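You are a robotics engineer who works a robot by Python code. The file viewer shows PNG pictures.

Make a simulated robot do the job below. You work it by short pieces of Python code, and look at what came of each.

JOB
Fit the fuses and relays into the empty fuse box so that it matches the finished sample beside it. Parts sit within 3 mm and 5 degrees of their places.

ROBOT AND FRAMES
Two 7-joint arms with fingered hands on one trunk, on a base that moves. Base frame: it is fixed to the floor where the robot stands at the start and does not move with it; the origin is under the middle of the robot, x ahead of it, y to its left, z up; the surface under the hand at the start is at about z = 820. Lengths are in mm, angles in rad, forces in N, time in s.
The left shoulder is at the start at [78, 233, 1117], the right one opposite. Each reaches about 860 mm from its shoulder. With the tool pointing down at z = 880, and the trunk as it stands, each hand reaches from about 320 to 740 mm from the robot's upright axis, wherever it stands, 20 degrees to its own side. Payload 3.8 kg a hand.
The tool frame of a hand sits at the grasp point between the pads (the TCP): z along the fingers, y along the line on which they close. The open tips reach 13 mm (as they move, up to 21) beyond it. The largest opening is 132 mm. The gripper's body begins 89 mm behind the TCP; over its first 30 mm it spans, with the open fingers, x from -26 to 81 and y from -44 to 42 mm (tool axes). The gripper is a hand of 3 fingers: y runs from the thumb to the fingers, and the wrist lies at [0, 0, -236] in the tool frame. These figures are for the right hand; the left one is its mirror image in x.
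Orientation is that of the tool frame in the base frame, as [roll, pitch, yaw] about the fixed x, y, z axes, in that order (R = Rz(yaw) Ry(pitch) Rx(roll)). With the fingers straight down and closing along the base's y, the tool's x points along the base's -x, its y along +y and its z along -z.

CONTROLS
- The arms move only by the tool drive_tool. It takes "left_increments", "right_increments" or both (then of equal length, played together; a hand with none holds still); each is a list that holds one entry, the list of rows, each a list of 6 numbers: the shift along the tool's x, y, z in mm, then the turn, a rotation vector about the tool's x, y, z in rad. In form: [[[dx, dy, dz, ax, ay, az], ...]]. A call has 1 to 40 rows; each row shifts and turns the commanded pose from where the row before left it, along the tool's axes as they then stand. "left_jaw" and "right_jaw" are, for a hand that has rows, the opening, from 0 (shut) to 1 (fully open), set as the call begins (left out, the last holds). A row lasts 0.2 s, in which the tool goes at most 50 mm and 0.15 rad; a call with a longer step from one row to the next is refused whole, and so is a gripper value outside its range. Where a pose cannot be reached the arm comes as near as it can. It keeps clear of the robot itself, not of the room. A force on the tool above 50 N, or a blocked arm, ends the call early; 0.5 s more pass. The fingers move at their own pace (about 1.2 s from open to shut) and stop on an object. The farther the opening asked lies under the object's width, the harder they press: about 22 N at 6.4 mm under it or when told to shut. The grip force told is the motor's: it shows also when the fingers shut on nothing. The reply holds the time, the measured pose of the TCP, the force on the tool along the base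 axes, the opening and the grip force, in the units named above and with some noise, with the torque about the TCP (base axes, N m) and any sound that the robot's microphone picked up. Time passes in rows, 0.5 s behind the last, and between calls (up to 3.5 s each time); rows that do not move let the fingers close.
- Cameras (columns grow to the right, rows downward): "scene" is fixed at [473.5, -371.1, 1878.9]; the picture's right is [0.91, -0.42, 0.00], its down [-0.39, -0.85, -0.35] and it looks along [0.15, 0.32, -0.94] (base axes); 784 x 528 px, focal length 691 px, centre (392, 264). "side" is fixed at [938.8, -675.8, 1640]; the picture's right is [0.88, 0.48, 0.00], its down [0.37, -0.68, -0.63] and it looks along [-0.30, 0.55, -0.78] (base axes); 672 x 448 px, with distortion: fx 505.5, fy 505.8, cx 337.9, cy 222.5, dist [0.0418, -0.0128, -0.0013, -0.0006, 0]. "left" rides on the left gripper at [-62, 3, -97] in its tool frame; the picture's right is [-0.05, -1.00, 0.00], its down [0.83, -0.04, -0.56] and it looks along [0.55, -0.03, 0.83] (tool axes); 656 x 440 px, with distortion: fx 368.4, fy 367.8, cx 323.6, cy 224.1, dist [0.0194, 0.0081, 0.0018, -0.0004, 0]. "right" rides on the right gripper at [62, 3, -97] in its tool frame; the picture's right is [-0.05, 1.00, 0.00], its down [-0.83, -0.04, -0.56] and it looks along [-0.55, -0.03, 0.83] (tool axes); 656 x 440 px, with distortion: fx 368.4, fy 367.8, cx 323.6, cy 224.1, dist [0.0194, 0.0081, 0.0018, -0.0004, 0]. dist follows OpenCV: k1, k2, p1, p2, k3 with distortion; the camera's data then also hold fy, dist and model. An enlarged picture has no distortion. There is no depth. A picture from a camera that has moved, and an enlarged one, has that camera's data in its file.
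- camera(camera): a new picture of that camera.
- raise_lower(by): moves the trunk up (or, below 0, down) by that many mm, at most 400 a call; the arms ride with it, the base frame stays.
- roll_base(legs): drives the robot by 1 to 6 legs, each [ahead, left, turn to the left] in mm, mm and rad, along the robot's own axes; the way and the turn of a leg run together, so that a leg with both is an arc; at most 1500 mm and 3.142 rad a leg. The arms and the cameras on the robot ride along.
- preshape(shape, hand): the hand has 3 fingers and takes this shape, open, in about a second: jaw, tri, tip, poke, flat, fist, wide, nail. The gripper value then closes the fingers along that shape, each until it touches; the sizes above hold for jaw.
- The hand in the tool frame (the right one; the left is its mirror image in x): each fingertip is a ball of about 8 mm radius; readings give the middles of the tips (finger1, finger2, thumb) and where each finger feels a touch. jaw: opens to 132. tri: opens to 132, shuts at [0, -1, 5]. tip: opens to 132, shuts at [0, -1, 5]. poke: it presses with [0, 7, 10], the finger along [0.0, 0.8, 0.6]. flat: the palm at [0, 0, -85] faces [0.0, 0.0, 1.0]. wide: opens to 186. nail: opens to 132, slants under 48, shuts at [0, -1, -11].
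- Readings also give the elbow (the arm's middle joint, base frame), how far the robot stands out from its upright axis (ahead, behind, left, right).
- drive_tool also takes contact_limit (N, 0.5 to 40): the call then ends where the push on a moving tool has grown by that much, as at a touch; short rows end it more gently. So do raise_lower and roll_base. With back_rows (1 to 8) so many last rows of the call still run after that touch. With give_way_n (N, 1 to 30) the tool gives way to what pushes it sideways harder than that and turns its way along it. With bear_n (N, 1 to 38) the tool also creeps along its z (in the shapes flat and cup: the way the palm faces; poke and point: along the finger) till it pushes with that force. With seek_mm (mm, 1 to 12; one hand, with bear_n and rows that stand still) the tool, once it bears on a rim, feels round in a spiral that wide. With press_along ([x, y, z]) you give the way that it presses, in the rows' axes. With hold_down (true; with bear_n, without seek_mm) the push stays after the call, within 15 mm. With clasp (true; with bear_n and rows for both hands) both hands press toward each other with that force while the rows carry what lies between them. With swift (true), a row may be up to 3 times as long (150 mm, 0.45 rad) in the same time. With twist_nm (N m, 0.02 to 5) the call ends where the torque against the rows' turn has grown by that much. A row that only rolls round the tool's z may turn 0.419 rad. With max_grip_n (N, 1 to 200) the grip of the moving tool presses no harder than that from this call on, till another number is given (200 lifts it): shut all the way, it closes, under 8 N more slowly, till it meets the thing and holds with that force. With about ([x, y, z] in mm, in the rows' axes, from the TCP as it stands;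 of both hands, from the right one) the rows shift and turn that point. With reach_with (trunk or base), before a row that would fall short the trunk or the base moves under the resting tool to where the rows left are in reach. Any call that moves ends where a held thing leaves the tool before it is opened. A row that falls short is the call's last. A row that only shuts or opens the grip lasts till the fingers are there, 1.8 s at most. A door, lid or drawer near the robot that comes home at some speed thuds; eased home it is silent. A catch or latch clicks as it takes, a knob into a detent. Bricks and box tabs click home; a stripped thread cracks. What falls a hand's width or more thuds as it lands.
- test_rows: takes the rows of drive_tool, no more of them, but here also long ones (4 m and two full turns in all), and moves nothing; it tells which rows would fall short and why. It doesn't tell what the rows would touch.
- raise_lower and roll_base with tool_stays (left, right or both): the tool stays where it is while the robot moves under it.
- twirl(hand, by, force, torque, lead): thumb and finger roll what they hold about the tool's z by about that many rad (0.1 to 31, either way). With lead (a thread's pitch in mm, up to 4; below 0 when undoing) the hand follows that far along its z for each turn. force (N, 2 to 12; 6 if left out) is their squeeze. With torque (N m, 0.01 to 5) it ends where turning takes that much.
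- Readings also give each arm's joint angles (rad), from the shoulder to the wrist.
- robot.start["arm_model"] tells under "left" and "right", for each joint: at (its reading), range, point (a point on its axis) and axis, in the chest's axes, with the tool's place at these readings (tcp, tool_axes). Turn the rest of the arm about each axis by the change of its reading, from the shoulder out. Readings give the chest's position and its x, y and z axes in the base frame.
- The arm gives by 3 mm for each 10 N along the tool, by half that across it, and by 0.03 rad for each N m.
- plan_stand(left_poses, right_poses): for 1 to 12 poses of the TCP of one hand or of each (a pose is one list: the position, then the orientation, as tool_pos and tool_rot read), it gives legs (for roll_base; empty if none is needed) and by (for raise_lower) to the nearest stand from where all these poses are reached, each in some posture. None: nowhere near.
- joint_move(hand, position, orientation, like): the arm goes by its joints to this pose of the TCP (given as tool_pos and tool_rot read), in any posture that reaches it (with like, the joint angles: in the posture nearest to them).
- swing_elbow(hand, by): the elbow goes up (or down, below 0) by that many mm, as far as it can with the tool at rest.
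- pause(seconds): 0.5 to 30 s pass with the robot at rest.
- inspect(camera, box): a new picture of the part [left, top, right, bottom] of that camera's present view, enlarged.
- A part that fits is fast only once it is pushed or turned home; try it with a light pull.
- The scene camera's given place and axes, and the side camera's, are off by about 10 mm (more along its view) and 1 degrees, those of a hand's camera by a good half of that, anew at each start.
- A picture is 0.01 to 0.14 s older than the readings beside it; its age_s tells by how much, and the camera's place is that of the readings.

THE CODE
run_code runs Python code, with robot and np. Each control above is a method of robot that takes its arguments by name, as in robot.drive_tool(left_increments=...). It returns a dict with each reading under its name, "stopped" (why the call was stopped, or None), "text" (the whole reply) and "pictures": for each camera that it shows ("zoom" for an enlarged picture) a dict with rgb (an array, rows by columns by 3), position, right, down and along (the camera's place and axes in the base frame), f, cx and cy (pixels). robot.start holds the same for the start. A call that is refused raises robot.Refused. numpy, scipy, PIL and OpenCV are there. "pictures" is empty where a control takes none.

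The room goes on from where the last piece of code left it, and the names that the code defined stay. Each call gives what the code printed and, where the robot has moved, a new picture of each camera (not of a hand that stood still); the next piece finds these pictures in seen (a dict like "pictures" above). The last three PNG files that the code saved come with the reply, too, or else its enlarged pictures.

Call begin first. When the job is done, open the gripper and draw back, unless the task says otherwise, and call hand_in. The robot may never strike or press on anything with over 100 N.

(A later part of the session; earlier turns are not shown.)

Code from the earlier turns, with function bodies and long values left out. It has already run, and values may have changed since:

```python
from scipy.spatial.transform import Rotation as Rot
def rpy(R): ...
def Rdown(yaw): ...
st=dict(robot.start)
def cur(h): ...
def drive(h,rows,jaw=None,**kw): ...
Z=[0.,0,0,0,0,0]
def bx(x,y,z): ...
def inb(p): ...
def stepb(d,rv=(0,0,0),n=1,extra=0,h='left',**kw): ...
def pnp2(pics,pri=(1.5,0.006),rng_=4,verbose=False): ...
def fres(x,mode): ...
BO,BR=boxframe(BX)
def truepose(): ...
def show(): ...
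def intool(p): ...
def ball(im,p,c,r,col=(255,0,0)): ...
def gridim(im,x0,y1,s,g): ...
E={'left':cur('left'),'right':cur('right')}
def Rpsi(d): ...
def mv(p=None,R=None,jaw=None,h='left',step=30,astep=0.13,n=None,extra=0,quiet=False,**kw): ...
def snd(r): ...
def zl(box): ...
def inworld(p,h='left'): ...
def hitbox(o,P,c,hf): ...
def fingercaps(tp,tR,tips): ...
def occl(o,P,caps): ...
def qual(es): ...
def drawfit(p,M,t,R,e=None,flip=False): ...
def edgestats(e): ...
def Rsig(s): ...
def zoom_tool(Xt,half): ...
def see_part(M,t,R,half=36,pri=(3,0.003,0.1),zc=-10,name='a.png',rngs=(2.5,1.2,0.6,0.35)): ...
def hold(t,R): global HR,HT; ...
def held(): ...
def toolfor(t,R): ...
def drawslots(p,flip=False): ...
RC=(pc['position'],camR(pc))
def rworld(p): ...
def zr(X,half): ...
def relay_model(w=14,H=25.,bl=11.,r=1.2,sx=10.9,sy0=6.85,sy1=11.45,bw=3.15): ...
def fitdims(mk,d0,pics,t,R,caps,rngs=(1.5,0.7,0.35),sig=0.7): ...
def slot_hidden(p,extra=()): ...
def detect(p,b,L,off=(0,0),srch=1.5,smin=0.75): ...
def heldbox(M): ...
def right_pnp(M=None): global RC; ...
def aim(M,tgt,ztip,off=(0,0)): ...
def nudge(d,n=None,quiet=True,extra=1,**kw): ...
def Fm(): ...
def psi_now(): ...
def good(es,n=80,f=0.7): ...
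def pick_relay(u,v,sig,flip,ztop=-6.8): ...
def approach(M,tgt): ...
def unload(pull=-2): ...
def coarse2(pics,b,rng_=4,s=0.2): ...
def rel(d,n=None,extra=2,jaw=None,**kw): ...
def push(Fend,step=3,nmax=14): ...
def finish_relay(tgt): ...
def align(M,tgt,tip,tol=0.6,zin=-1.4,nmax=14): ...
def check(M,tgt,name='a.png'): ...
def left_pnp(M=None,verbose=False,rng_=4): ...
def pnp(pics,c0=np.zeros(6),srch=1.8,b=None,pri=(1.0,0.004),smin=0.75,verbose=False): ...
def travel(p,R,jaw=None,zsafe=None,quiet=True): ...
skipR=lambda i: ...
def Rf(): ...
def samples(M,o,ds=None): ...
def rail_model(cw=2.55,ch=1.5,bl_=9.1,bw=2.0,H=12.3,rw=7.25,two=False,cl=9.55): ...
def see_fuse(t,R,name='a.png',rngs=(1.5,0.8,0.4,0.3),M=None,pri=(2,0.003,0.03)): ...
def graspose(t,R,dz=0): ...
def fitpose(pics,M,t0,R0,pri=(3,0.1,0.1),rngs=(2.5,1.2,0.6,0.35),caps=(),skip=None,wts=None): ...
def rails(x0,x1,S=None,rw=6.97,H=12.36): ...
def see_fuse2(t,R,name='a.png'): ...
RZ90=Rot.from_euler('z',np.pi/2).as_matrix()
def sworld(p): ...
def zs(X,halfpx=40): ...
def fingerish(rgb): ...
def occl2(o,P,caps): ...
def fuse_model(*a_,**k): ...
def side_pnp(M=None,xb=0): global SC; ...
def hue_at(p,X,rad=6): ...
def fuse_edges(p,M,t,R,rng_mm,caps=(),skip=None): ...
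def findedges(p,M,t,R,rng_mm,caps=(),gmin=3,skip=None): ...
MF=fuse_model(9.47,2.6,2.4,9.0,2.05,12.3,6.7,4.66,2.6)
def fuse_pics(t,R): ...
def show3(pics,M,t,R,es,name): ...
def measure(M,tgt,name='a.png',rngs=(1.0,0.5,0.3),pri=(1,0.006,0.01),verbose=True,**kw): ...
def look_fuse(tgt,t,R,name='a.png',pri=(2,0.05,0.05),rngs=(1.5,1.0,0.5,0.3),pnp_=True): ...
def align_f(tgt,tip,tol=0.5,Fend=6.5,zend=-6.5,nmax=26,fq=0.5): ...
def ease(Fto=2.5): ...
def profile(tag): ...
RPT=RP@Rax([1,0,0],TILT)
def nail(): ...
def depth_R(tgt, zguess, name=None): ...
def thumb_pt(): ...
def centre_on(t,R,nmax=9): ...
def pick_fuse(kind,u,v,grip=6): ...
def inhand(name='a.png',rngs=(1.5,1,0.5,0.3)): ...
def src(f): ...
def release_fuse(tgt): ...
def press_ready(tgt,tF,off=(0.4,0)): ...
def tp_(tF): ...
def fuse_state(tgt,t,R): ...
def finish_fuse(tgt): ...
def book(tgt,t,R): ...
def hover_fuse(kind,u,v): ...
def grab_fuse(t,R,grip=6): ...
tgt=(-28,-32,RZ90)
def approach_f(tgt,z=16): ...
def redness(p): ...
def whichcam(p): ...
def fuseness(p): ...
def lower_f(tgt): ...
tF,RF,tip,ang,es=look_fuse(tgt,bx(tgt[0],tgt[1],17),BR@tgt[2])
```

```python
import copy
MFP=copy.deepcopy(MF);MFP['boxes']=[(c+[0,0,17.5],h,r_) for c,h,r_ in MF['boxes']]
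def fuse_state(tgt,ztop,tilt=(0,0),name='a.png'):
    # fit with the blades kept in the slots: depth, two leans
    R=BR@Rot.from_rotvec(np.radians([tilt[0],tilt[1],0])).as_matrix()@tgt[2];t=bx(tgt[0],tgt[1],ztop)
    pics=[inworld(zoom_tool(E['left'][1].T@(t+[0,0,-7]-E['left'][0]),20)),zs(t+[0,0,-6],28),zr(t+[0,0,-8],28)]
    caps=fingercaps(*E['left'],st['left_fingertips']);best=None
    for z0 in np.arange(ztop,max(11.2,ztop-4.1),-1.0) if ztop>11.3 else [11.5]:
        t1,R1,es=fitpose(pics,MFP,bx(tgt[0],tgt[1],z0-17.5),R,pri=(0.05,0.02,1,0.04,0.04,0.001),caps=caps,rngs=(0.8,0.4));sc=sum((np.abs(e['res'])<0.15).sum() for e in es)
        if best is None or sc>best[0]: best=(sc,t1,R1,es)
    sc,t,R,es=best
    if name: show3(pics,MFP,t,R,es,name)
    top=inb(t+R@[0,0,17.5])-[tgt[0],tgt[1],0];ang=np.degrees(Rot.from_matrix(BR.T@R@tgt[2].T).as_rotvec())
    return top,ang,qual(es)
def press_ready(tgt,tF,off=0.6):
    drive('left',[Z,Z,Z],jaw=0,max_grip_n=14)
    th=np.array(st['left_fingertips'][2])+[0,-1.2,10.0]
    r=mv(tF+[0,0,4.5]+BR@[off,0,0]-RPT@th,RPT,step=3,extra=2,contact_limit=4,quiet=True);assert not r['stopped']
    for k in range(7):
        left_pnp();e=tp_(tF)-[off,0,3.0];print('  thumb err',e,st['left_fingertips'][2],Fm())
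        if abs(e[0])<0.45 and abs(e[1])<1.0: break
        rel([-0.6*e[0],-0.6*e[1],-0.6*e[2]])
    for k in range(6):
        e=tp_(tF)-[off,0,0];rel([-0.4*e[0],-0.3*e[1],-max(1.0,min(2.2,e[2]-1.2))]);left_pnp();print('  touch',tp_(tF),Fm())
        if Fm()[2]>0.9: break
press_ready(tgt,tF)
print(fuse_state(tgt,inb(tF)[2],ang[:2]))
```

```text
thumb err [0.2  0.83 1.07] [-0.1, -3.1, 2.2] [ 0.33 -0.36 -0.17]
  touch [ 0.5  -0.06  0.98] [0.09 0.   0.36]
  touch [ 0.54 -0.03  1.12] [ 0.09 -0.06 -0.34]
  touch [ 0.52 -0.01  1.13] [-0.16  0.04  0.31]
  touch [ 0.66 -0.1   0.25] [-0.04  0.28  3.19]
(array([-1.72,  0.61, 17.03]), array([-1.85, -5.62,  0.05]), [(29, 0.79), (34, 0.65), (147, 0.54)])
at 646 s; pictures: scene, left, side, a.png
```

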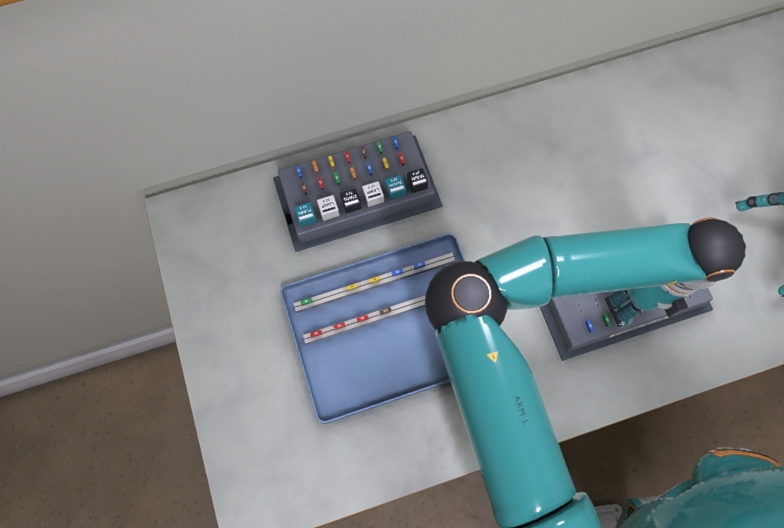

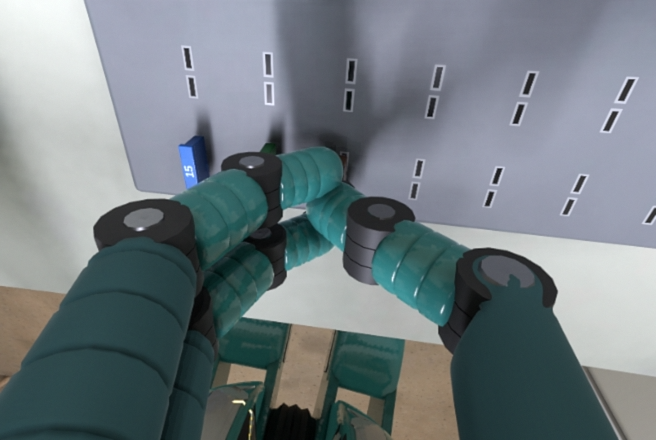

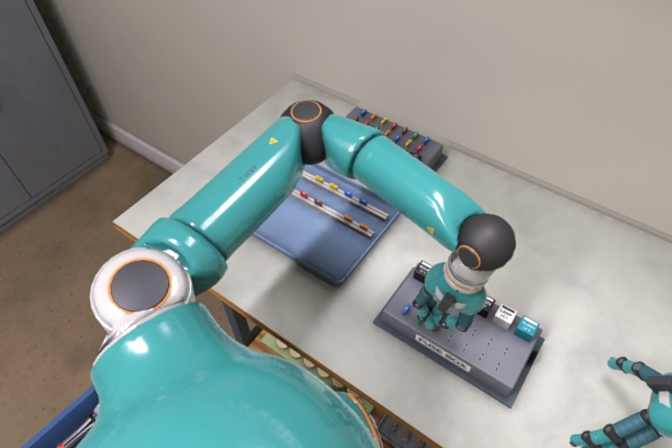

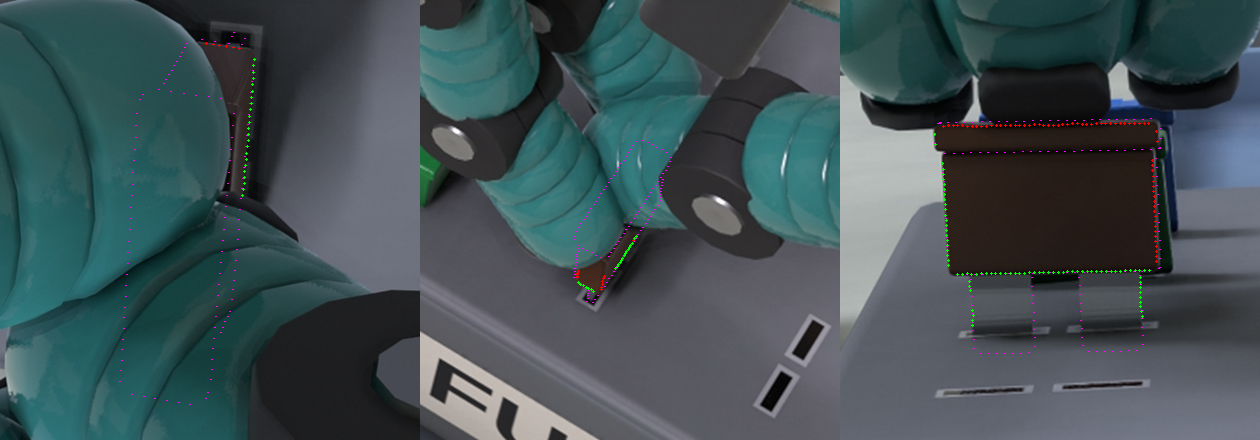

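```python
def press_home(tgt,top,ang,nmax=10):
    snapped=False
    for k in range(nmax):
        F=Fm();dx=np.clip(-0.75*top[0],-1.0,1.6)+(0.6 if F[2]<6.5 else 0.25);dz=-1.0 if abs(top[0])>1.3 else -1.8
        r=rel([dx,np.clip(0.1*F[1],-.3,.3),dz]);assert not r['stopped'],r['text']
        snapped|='snap' in str(r.get('heard',''))
        left_pnp();right_pnp();top,ang,q=fuse_state(tgt,top[2],ang[:2])
        print('  d',round(dx,2),dz,'F',Fm(),'th',thumb_pt()-[tgt[0],tgt[1],0],'top',top,'ang',ang[:2],q,snd(r))
        if top[2]<12.3 or Fm()[2]>17 or abs(ang[1])>11: break
    return top,ang,snapped
top,ang,q=fuse_state(tgt,17.0,(-1.85,-5.6))
top,ang,sn=press_home(tgt,top,ang,3)
```

```text
d 1.87 -1.0 F [ 0.14 -0.31  4.22] th [ 2.45  0.75 16.93] top [ 1.32  0.12 16.92] ang [-0.47  5.23] [(20, 1.0), (19, 0.68), (105, 0.77)] 
  d -0.39 -1.0 F [ 0.24 -0.28  5.31] th [ 1.14  0.77 16.35] top [ 0.28  0.22 16.44] ang [-0.73  1.07] [(9, 1.0), (16, 0.44), (100, 0.76)] 
  d 0.39 -1.8 F [-0.16 -0.29  6.74] th [ 1.4   0.67 16.15] top [-0.79  0.1  15.79] ang [-0.59 -2.53] [(0, 0), (15, 0.33), (116, 0.8)]
at 648 s; pictures: scene, side, a.png
```

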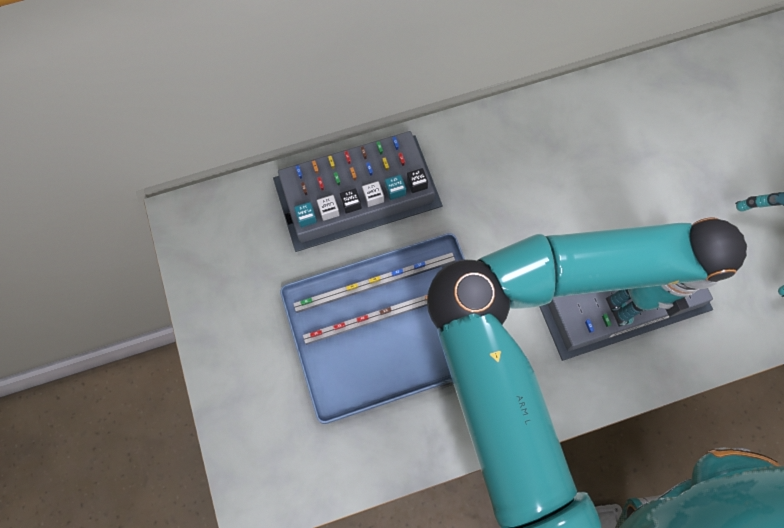

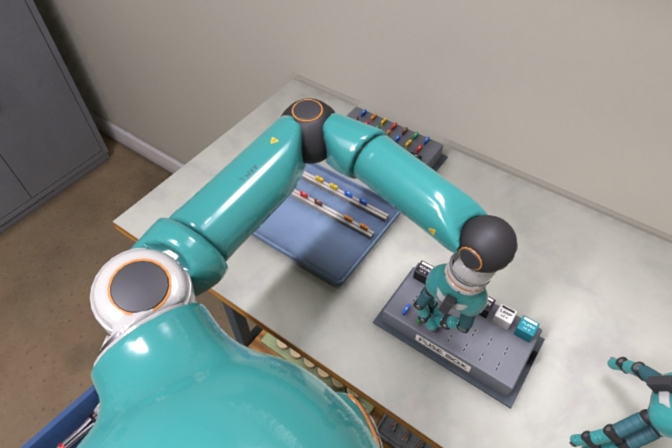

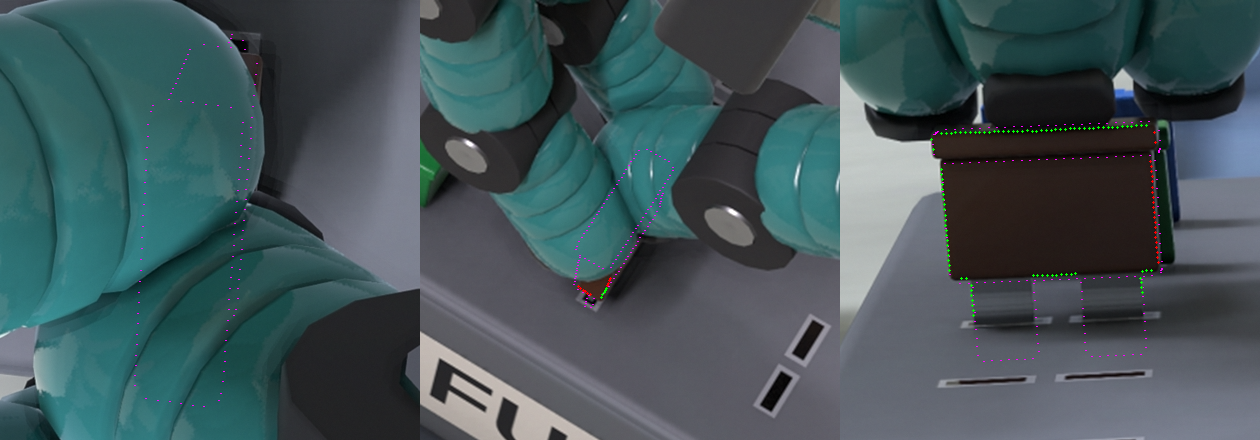

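```python
def press_home(tgt,ztop,xth=1.0,nmax=10):
    snapped=False
    for k in range(nmax):
        F=Fm();e=(thumb_pt()-[tgt[0],tgt[1],0])[0]-xth
        dx=np.clip(-0.55*e,-0.8,1.2)+(0.5 if F[2]<6 else 0.3);dz=-1.0 if abs(e)>1.5 else -1.8
        r=rel([dx,np.clip(0.1*F[1],-.3,.3),dz]);assert not r['stopped'],r['text']
        snapped|='snap' in str(r.get('heard',''))
        left_pnp();d=depth_R(tgt,ztop,'a.png');ztop=d[0][2]
        print('  d',round(dx,2),dz,'F',Fm(),'th',thumb_pt()-[tgt[0],tgt[1],0],'top',d[0],d[2],snd(r))
        if (ztop<12.3 and Fm()[2]>6) or Fm()[2]>17: break
    return ztop,snapped
print(press_home(tgt,15.8))
t,R=finish_fuse(tgt)
```

```text
d 0.08 -1.8 F [ 0.31 -0.72  8.95] th [ 1.18  0.84 16.06] top [-0.    0.14 15.45] 74 {'left_touch': [None, None, [1.1, -1.3, 7.2]]}
  d 0.2 -1.8 F [-0.34  0.11  6.52] th [ 1.64  0.85 14.08] top [-0.   -0.11 12.53] 67 {'heard': 'snap'}
  d -0.05 -1.8 F [-0.24 -1.13  9.3 ] th [ 1.63  0.94 12.49] top [-0.   0.2 12.1] 23 {'left_touch': [None, None, [1.4, -1.2, 6.9]]}
(np.float64(12.098744336723144), True)
  look tip [ 0.45 -0.1  -7.08] top [ 0.03 -0.03 11.92] ang [-0.21 -1.26  0.4 ] [(119, 0.92), (86, 0.87), (87, 0.52)]
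at 655 s; pictures: scene, left, side, a.png
```

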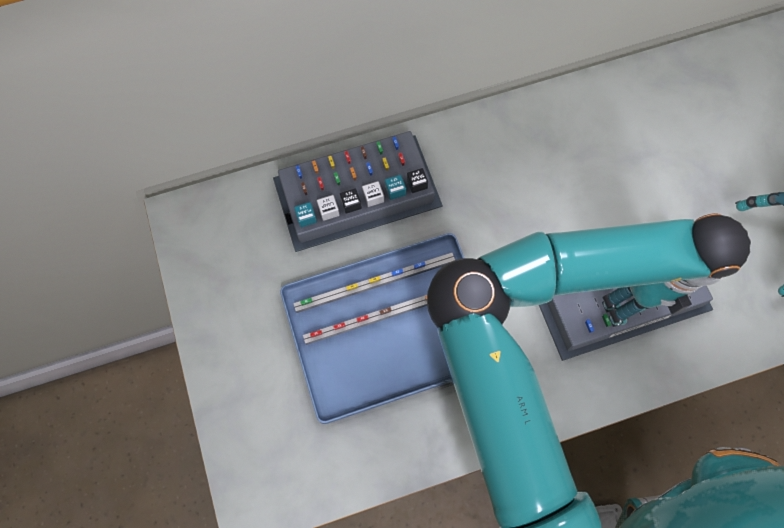

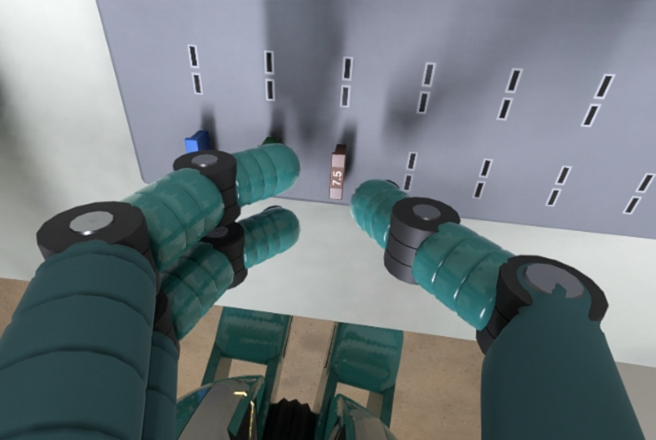

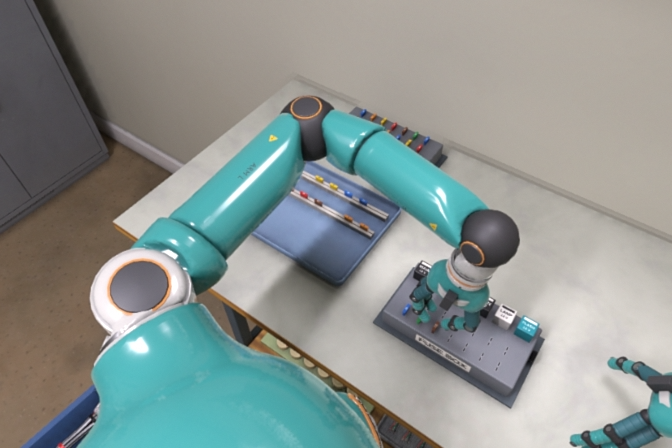

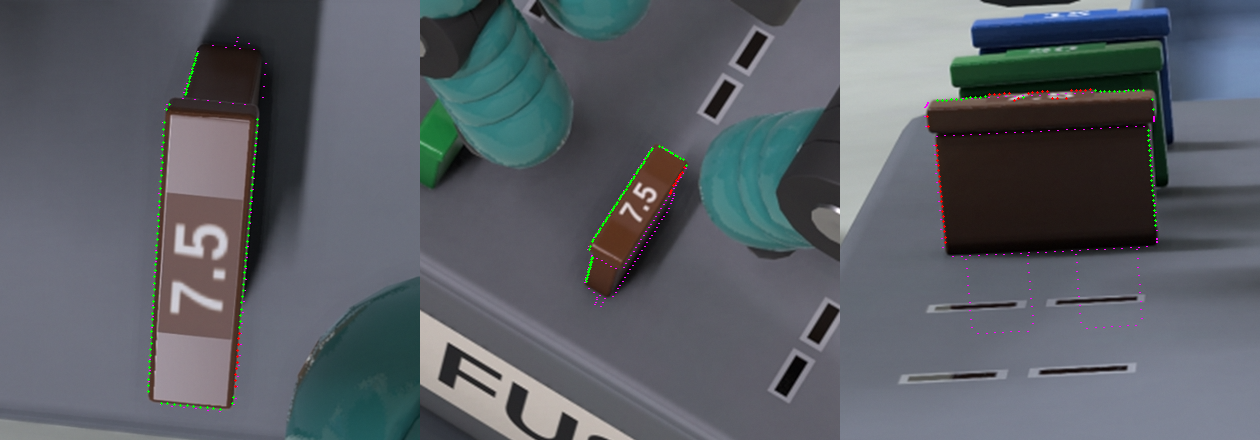

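```python
book(tgt,t,R)
GC=np.array([0.6,0.5,3.7]);GD=1.9
t,R=hover_fuse('10',533,-24.5)
```

```text
booked 7.5 (-28, -32) 3
  hover [533.72 -24.33 846.16] [(246, 0.94)]
  hue [338.91   0.22   0.57] [350.16   0.33   0.57]
at 660 s; pictures: scene, left, side, c.png
```

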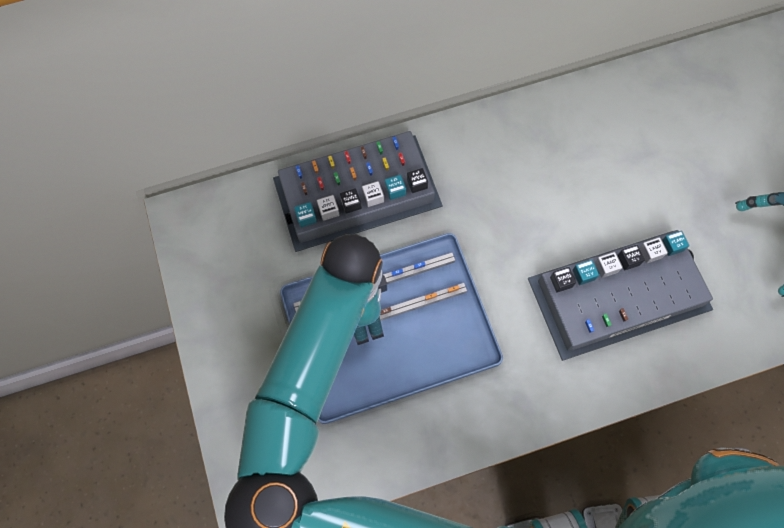

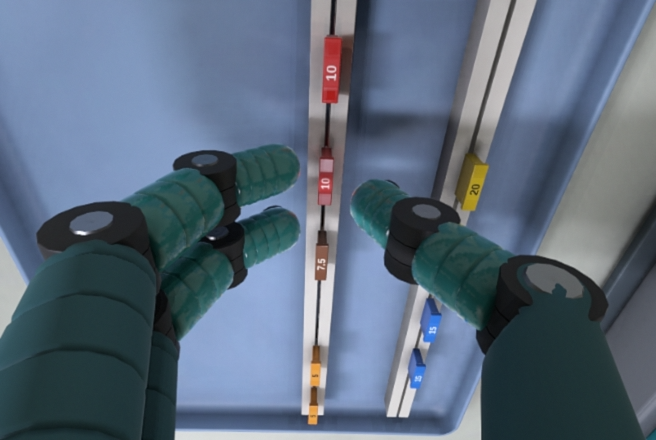

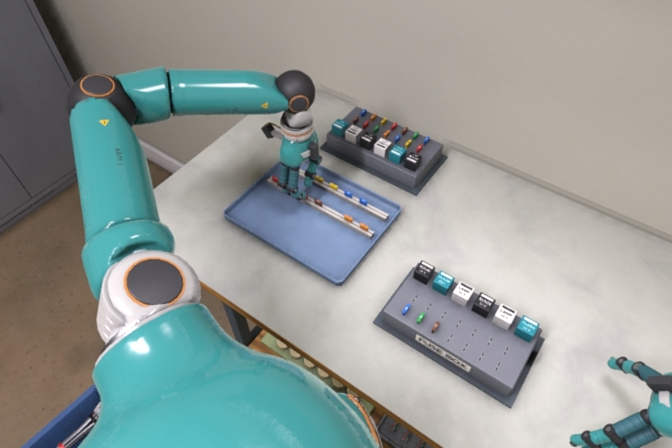

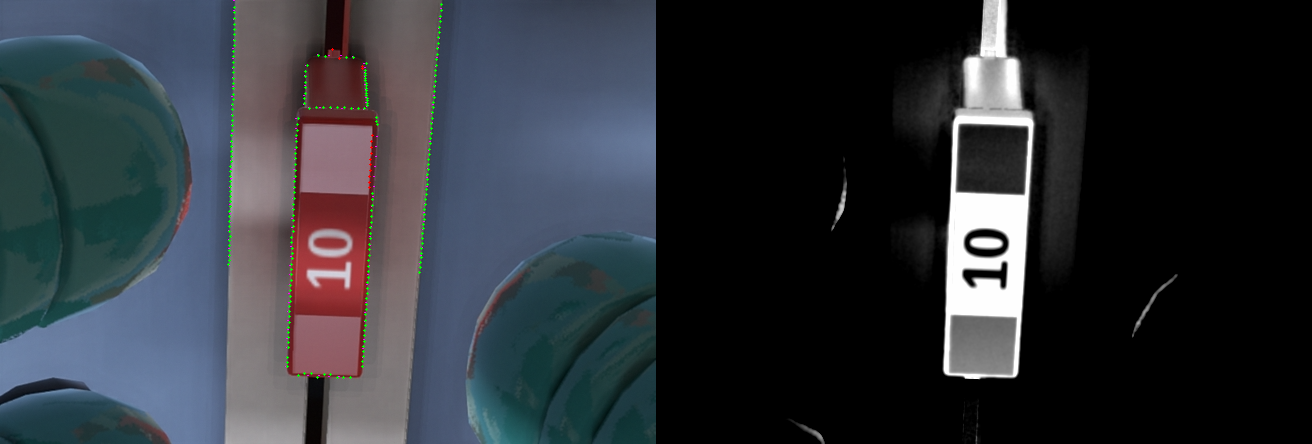

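```python
def centre_on(t,R,nmax=14):
    for k in range(nmax):
        t,R,es=see_fuse2(t,R);good(es,60,0.6);dd=graspose(t,R)[0]-E['left'][0];dt=Rdown(rpy(R)[2]).T@dd;s_=1 if k<7 else 1.3
        print('     dt',dt)
        if abs(dt[0])<0.4*s_ and abs(dt[1])<0.8*s_ and -0.6*s_<dt[2]<0.5*s_: break
        g=[0.55,0.55,0.8] if k==0 else [0.42,0.42,0.42]
        if k<nmax-1: mv(E['left'][0]+dd*g,n=max(1,int(np.ceil(np.linalg.norm(dd)/2))),extra=2,quiet=True)
    print('  left to go',dt,'F',Fm());assert np.abs(dt).max()<1.0;return t,R
grab_fuse(t,R)
```

```text
fuse uvz [533.83 -24.89 844.63] yaw 180.06 rail True 844.63 [(229, 0.88)] [(143, 1.0)]
     dt [0.11 0.56 4.54]
  fuse uvz [533.69 -25.53 845.44] yaw 179.95 rail True 845.43 [(224, 0.91)] [(145, 0.99)]
     dt [-0.09  0.88  0.1 ]
  fuse uvz [533.56 -25.93 845.36] yaw 179.95 rail True 845.36 [(224, 0.89)] [(144, 1.0)]
     dt [-0.18  0.92  0.13]
  fuse uvz [533.86 -25.38 845.27] yaw 179.95 rail True 845.28 [(221, 0.85)] [(145, 0.99)]
     dt [ 0.2  -0.02  0.16]
  left to go [ 0.2  -0.02  0.16] F [-0.08  0.58  0.03]
  pre [0.79 0.73 1.98]
  grip 0.8 6.2 [[-12.2, 8.7, 4.6], [12.3, 7.7, 4.7], [-0.5, -9.5, 4.4]] [[-9.1, 4.3, 2.4], [9.9, 2.7, 3.0], [0.3, -2.1, 3.9]] [-0.05  0.78  0.27]
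  inhand [1.02 0.88 1.17] [-2.08 -0.49  5.44] [(72, 0.82)] 0.0 5.2
  inhand [0.76 0.49 1.13] [8.16 0.62 5.68] [(77, 0.88)] 0.0 4.2
  held 4.2 [[-12.2, 8.7, 4.6], [12.1, 7.9, 5.5], [-0.4, -9.3, 4.7]]
at 670 s; pictures: scene, left, side, b.png, a.png
```

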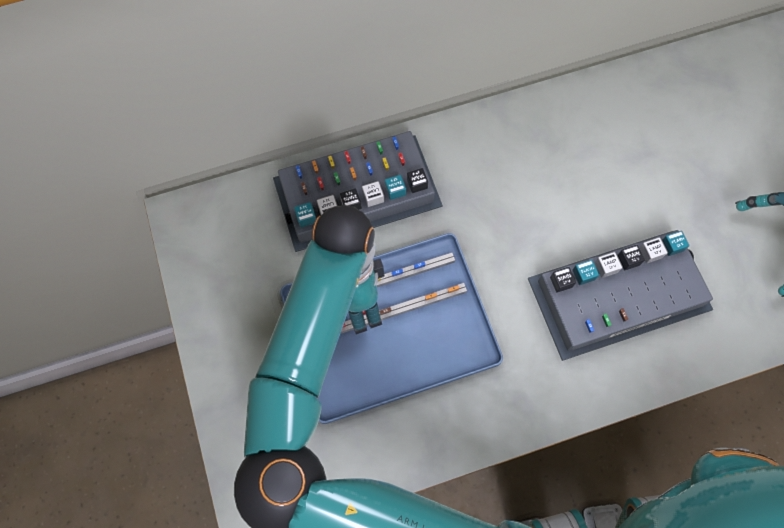

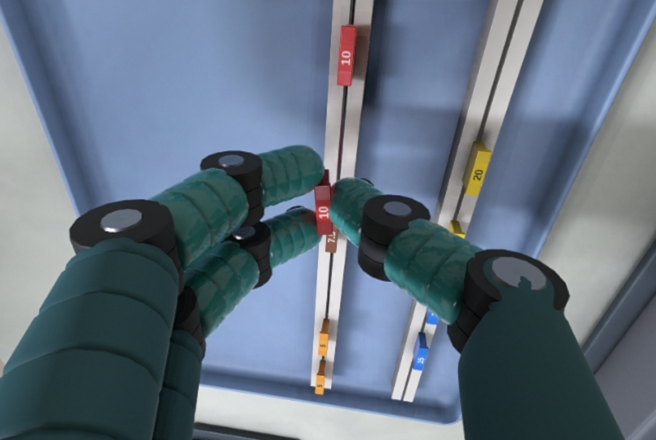

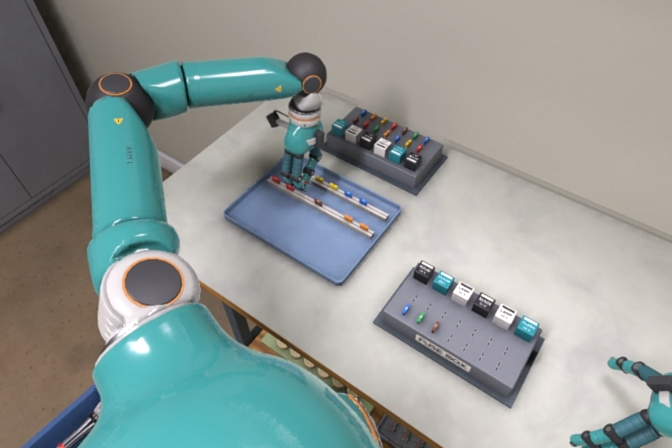

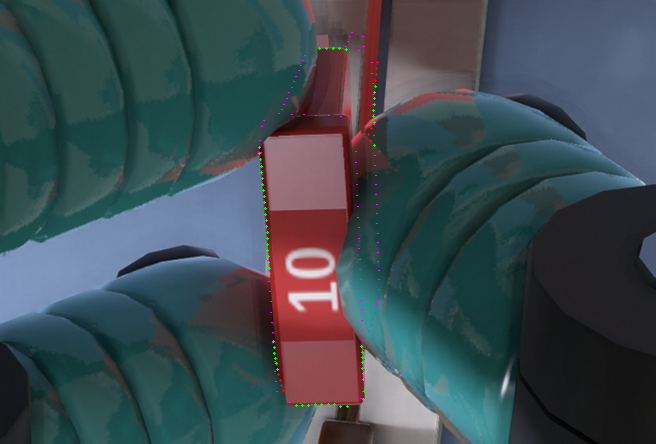

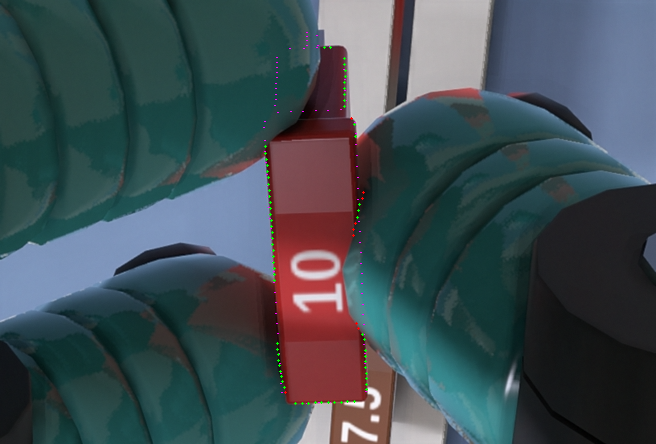

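```python
tgt=(0,-32,RZ90)
tip,ang,es=approach_f(tgt)
```

```text
(23, 0.016)
  tip [ 0.09 -1.57 17.78] ang [ 2.5  -0.33  0.8 ] inhand [0.65 0.46 0.17] q [(107, 0.83), (101, 0.83), (92, 0.93)] 23 18
0.0 4.8 [[-12.2, 8.7, 4.6], [12.1, 7.9, 5.5], [-0.4, -9.3, 4.7]]
at 675 s; pictures: scene, left, side, a.png
```

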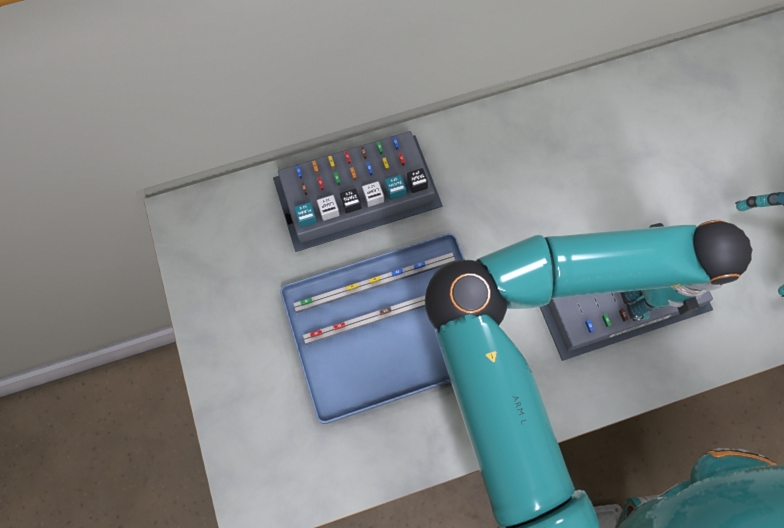

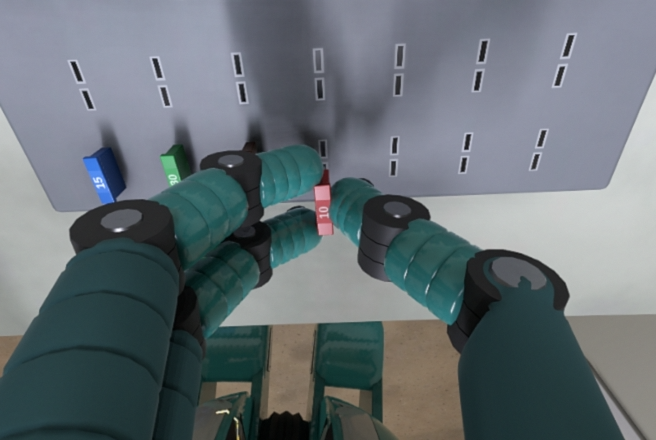

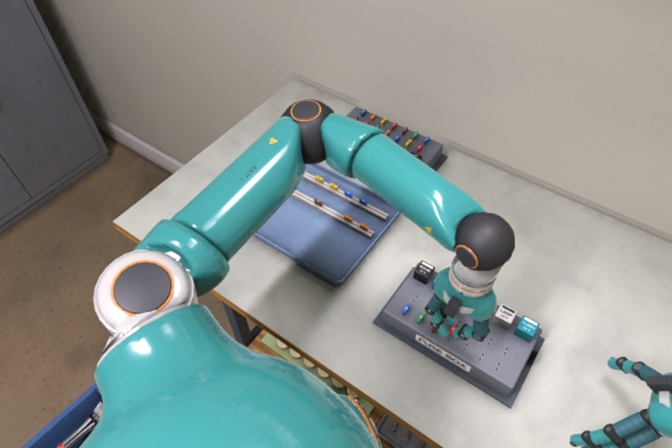

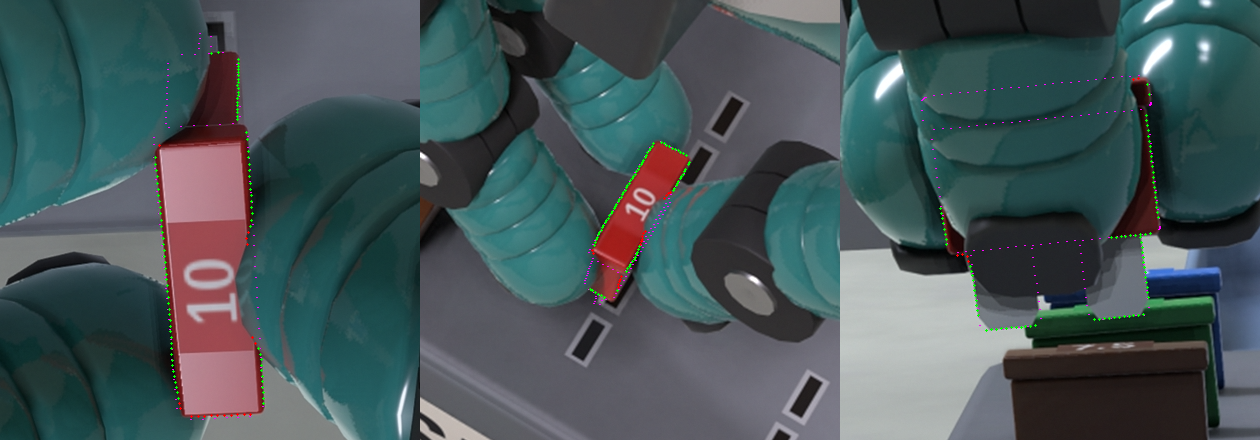

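```python
tip,ang,es=lower_f(tgt)
tip=align_f(tgt,tip,tol=0.4,Fend=6.5)
print(tip,Fm(),st['left_touch'],st['left_fingertips'],st['left_grasp_force'])
```

```text
tip [-1.74  1.6   9.97] ang [ 0.37 -0.31  3.82] inhand [ 0.85  1.3  -0.33] q [(92, 0.82), (102, 0.67), (92, 0.97)] 22 25
  tip [ 0.01 -0.01  3.51] ang [-1.81  1.87  1.03] inhand [ 0.76  0.76 -0.14] q [(89, 0.88), (104, 0.65), (82, 0.87)] 24 20
  d [-0.   0.  -2.3] F [-0.21  0.21 -0.16]  tip [0.03 0.74 1.13] ang [-1.67  1.53  3.28] inhand [ 1.09  0.81 -0.46] q [(92, 0.83), (108, 0.71), (84, 0.82)] 22 21
  d [-0.02 -0.48 -0.14] F [-0.18 -0.03 -0.32]  tip [-0.35 -0.03  1.16] ang [-0.47  1.85  1.09] inhand [ 1.26  0.85 -0.5 ] q [(92, 0.89), (110, 0.73), (86, 0.85)] 23 19
  d [ 0.12  0.01 -1.96] F [-0.55  0.01  1.83]  tip [-0.    0.11 -0.51] ang [0.48 2.26 0.16] inhand [ 1.31  0.83 -0.87] q [(99, 0.89), (108, 0.79), (59, 0.54)] 21 21
  d [ 0.   -0.05 -1.5 ] F [-0.72  0.05  2.64]  tip [-0.17  0.16 -1.22] ang [1.5 0.4 0.1] inhand [ 1.72  1.3  -1.41] q [(96, 0.91), (85, 0.84), (61, 0.75)] 21 18
  d [ 0.09 -0.08 -1.5 ] F [-0.59  0.94  4.26]  tip [-0.93  0.09 -1.67] ang [3.2  1.85 0.2 ] inhand [ 1.88  1.13 -1.83] q [(97, 0.88), (106, 0.74), (53, 0.7)] 21 19
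  d [-0.09  0.14 -2.  ] F [-0.83 -0.11  7.4 ]  tip [-0.99  0.1  -2.64] ang [2.05 2.38 0.28] inhand [ 1.84  1.18 -2.38] q [(98, 0.9), (108, 0.8), (43, 0.56)] 21 20
[-0.99  0.1  -2.64] [-0.83 -0.11  7.4 ] [[-6.8, 5.5, 4.1], [11.2, 0.9, 5.1], [0.1, -2.8, 4.1]] [[-11.9, 8.1, 4.0], [12.5, 7.4, 5.0], [0.5, -7.1, 2.6]] 5.7
at 683 s; pictures: scene, left, side, a.png
```

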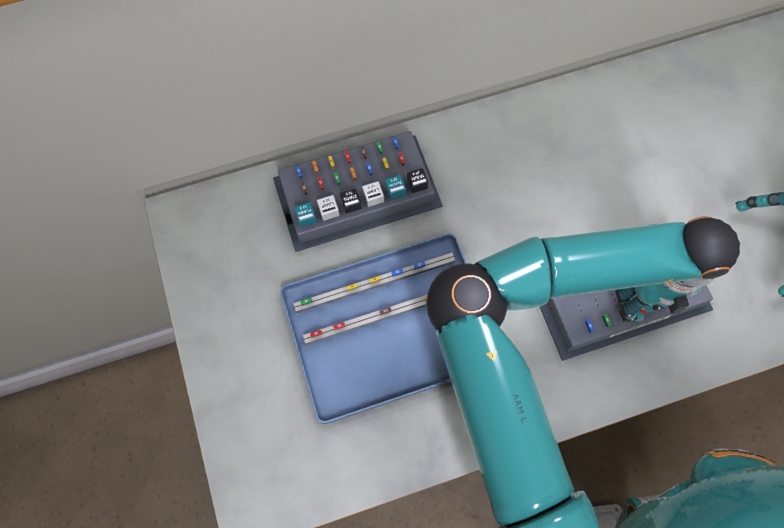

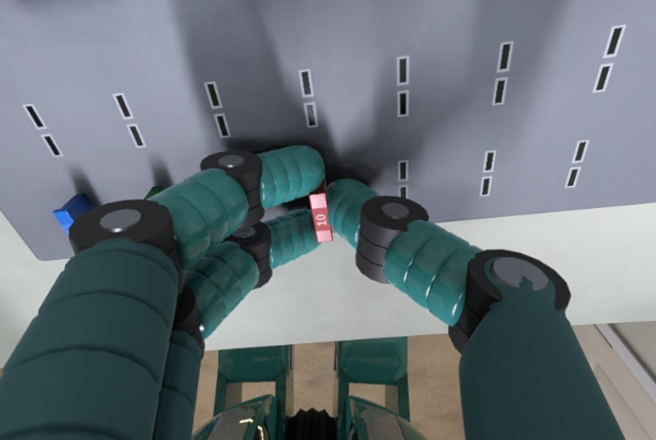

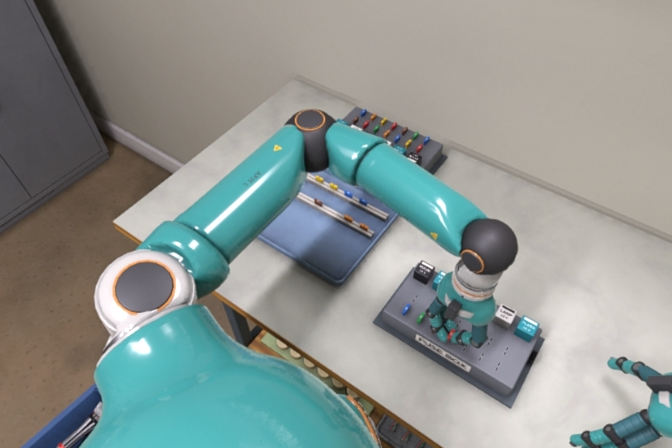

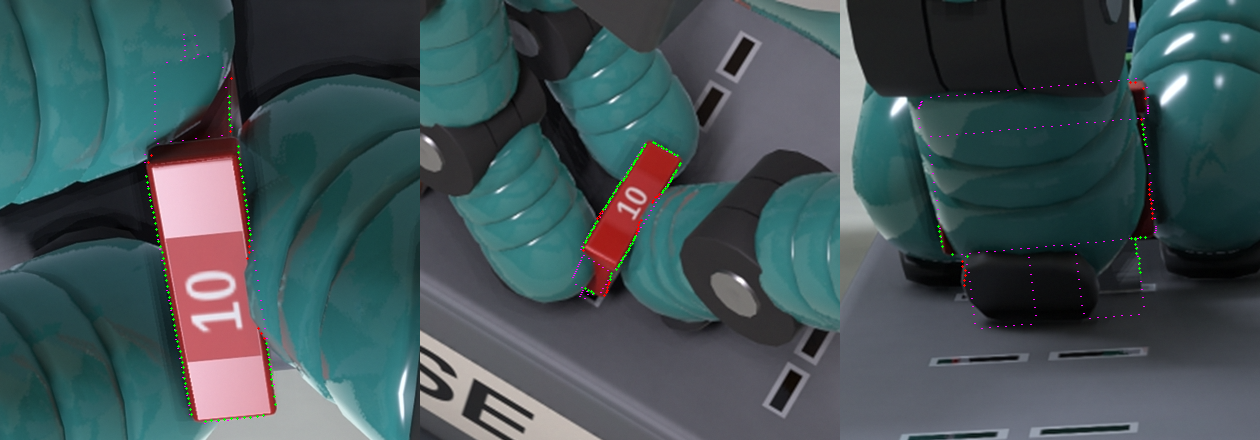

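```python
GC=np.array([0.3,0.5,3.7])
t,R=release_fuse(tgt)
tF,RF,tip,ang,es=look_fuse(tgt,bx(tgt[0],tgt[1],16.5),BR@tgt[2])
```

```text
ease [[-0.4, 0.4, 2.9]]
  open 8.4 [[-12.3, 11.1, 3.7], [11.6, 10.9, 5.3], [0.0, -11.2, 2.9]] [None, [12.1, 26.3, 1.5], [-4.8, -13.2, 14.1]] [0.2  0.02 2.33]
  up [-0.09  0.18  0.25] None
  look tip [ 0.16  0.32 -2.46] top [ 0.58 -0.83 16.5 ] ang [ 3.47  1.27 -0.1 ] [(138, 0.99), (135, 0.79), (147, 0.7)]
at 688 s; pictures: scene, left, side, a.png
```

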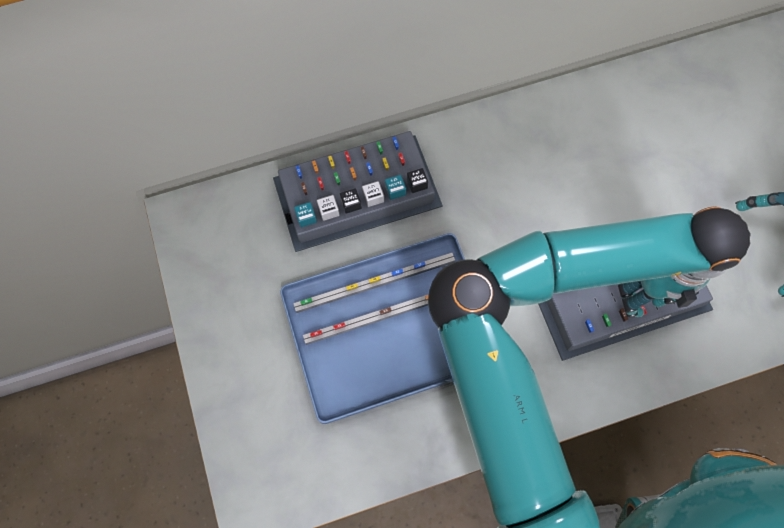

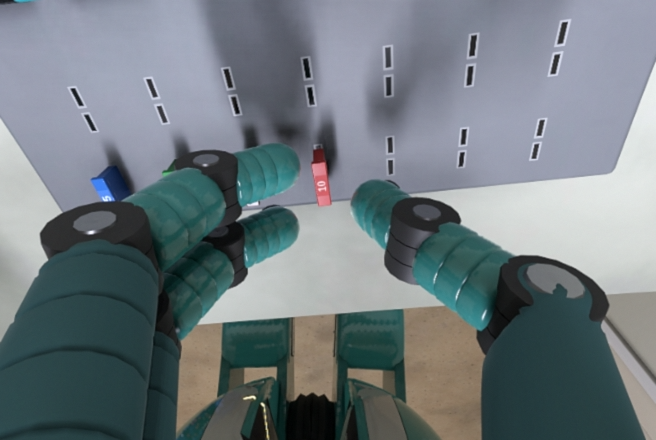

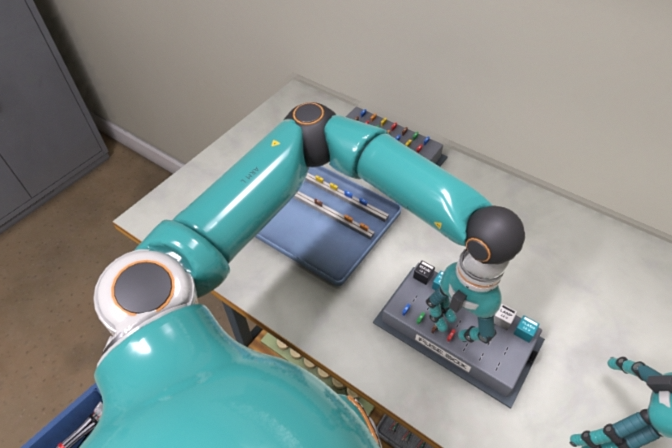

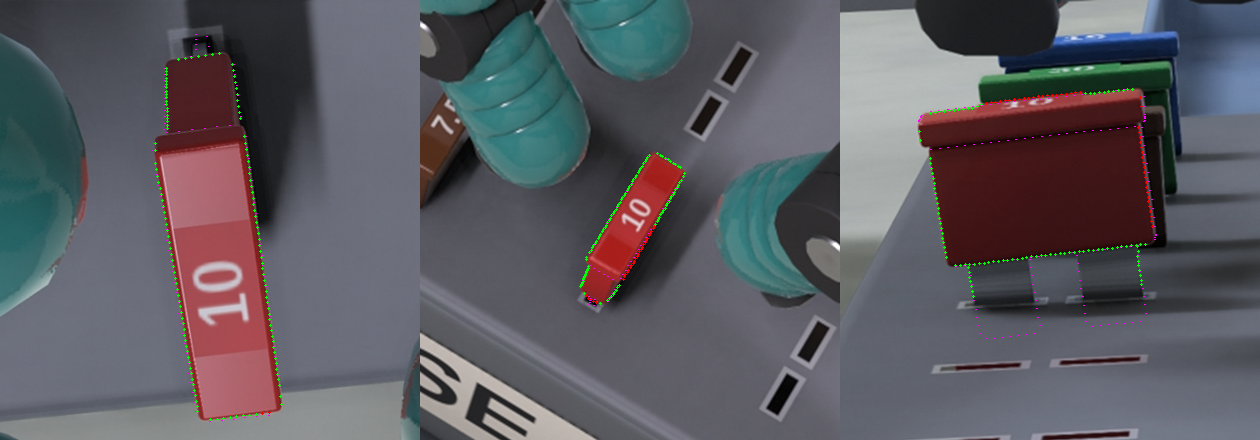

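```python
def seat(tgt,tF):
    press_ready(tgt,tF)
    x0=(thumb_pt()-inb(tF))[0]
    z,sn=press_home(tgt,inb(tF)[2],xth=float(np.clip(x0,0.3,1.2)))
    print('  snapped',sn)
    return finish_fuse(tgt)
t,R=seat(tgt,tF)
```

```text
thumb err [-0.68 -0.67  3.2 ] [0.0, -3.8, 2.9] [0.2  0.15 0.15]
  thumb err [-0.57 -0.02  0.51] [0.0, -3.8, 2.9] [0.58 0.32 0.18]
  thumb err [ 0.4  -0.32 -0.47] [0.0, -3.8, 2.9] [ 0.07 -0.1  -0.01]
  touch [-0.05  0.1   1.58] [ 0.11  0.06 -0.14]
  touch [ 1.01 -0.33  0.5 ] [-0.11 -0.31 -0.02]
  touch [ 0.96 -0.24  0.63] [ 0.02 -0.19  0.45]
  touch [ 1.16 -0.19  0.19] [-0.41 -0.31  1.96]
  d 0.18 -1.8 F [0.   0.64 4.02] th [ 1.34 -0.75 17.88] top [-0.   -0.53 16.04] 80 
  d 0.4 -1.8 F [0.56 1.57 7.63] th [ 0.64 -0.65 16.01] top [-0.   -0.26 15.42] 78 {'left_touch': [None, None, [-1.4, -1.8, 6.7]]}
  d 0.59 -1.8 F [ 0.14 -0.85  8.01] th [ 0.67 -1.15 14.33] top [-0.   -0.04 14.1 ] 71 
  d 0.57 -1.8 F [0.15 0.3  7.21] th [ 1.46 -1.12 12.47] top [-0.    0.08 11.41] 64 {'heard': 'snap'}
  snapped True
  look tip [ 0.22  0.24 -6.65] top [-0.01 -0.09 12.34] ang [ 1.02 -0.69 -0.05] [(120, 0.92), (89, 0.98), (90, 0.46)]
at 723 s; pictures: scene, left, side, a.png
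```

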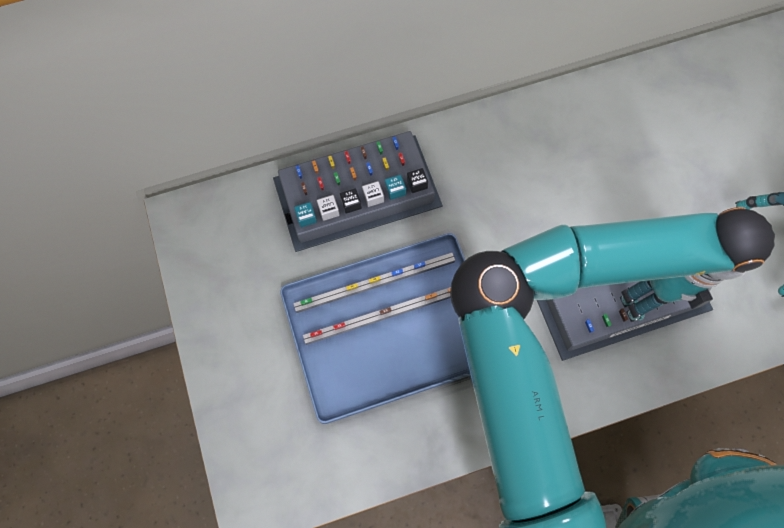

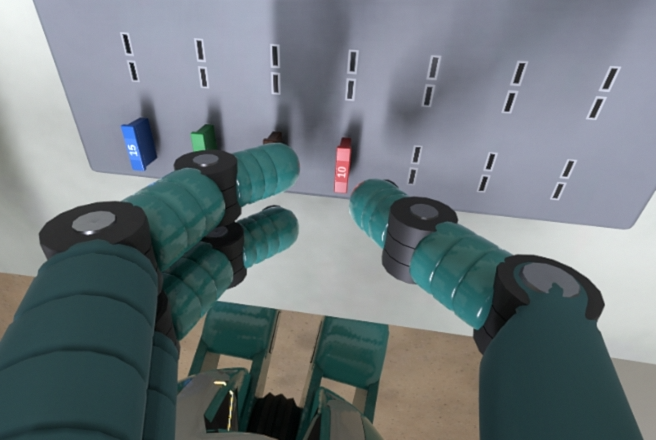

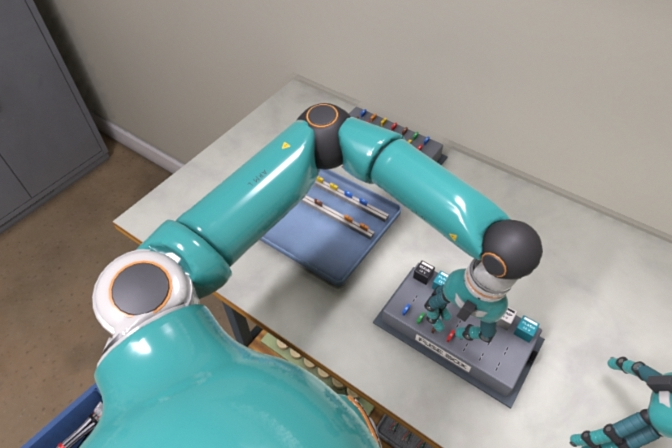

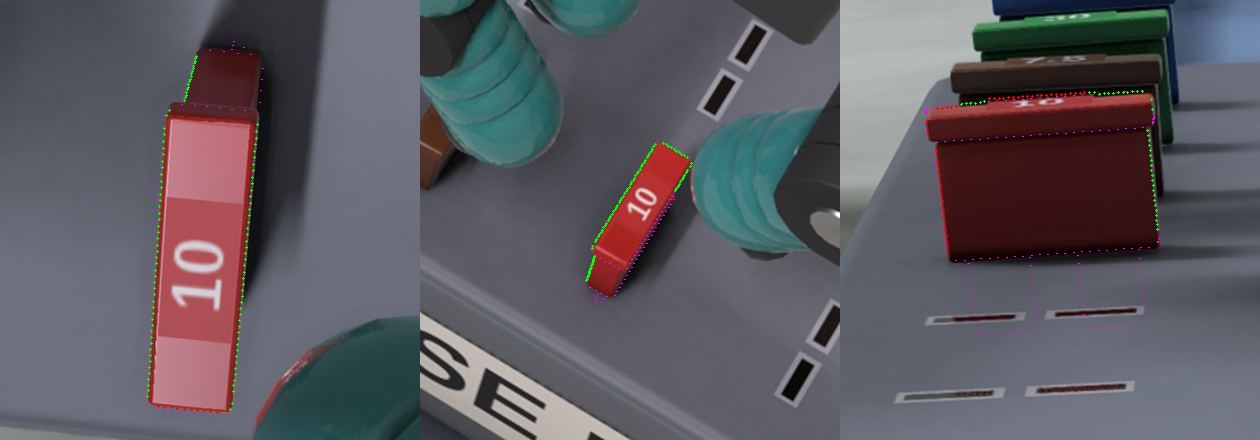

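```python
book(tgt,t,R)
pr,Rr=cur('right');print('right tcp',inb(pr),'cam',inb(RC[0]),'wrist',inb(pr+Rr@[0,0,-236]),'body',inb(pr+Rr@[-26,0,-89]),inb(pr+Rr@[-45,0,-138]))
p=bx(84,-32,28);print('left wrist at last col',inb(p+RPT@[0,0,-236]),inb(p+RPT@[0,-50,-100]))
t,R=hover_fuse('20',570,30.5)
```

```text
booked 10 (0, -32) 4
right tcp [231.63  -0.49   8.98] cam [330.4  -11.3   57.89] wrist [355.18  -1.06 210.05] body [256.07  -0.76  98.42] [265.53  -0.91 150.11]
left wrist at last col [116.93 -32.   261.69] [147.47 -32.   120.04]
  hover [569.8   29.75 846.74] [(242, 1.0)]
  hue [42.19  0.25  0.58] [46.41  0.47  0.67]
at 729 s; pictures: scene, left, side, c.png
```

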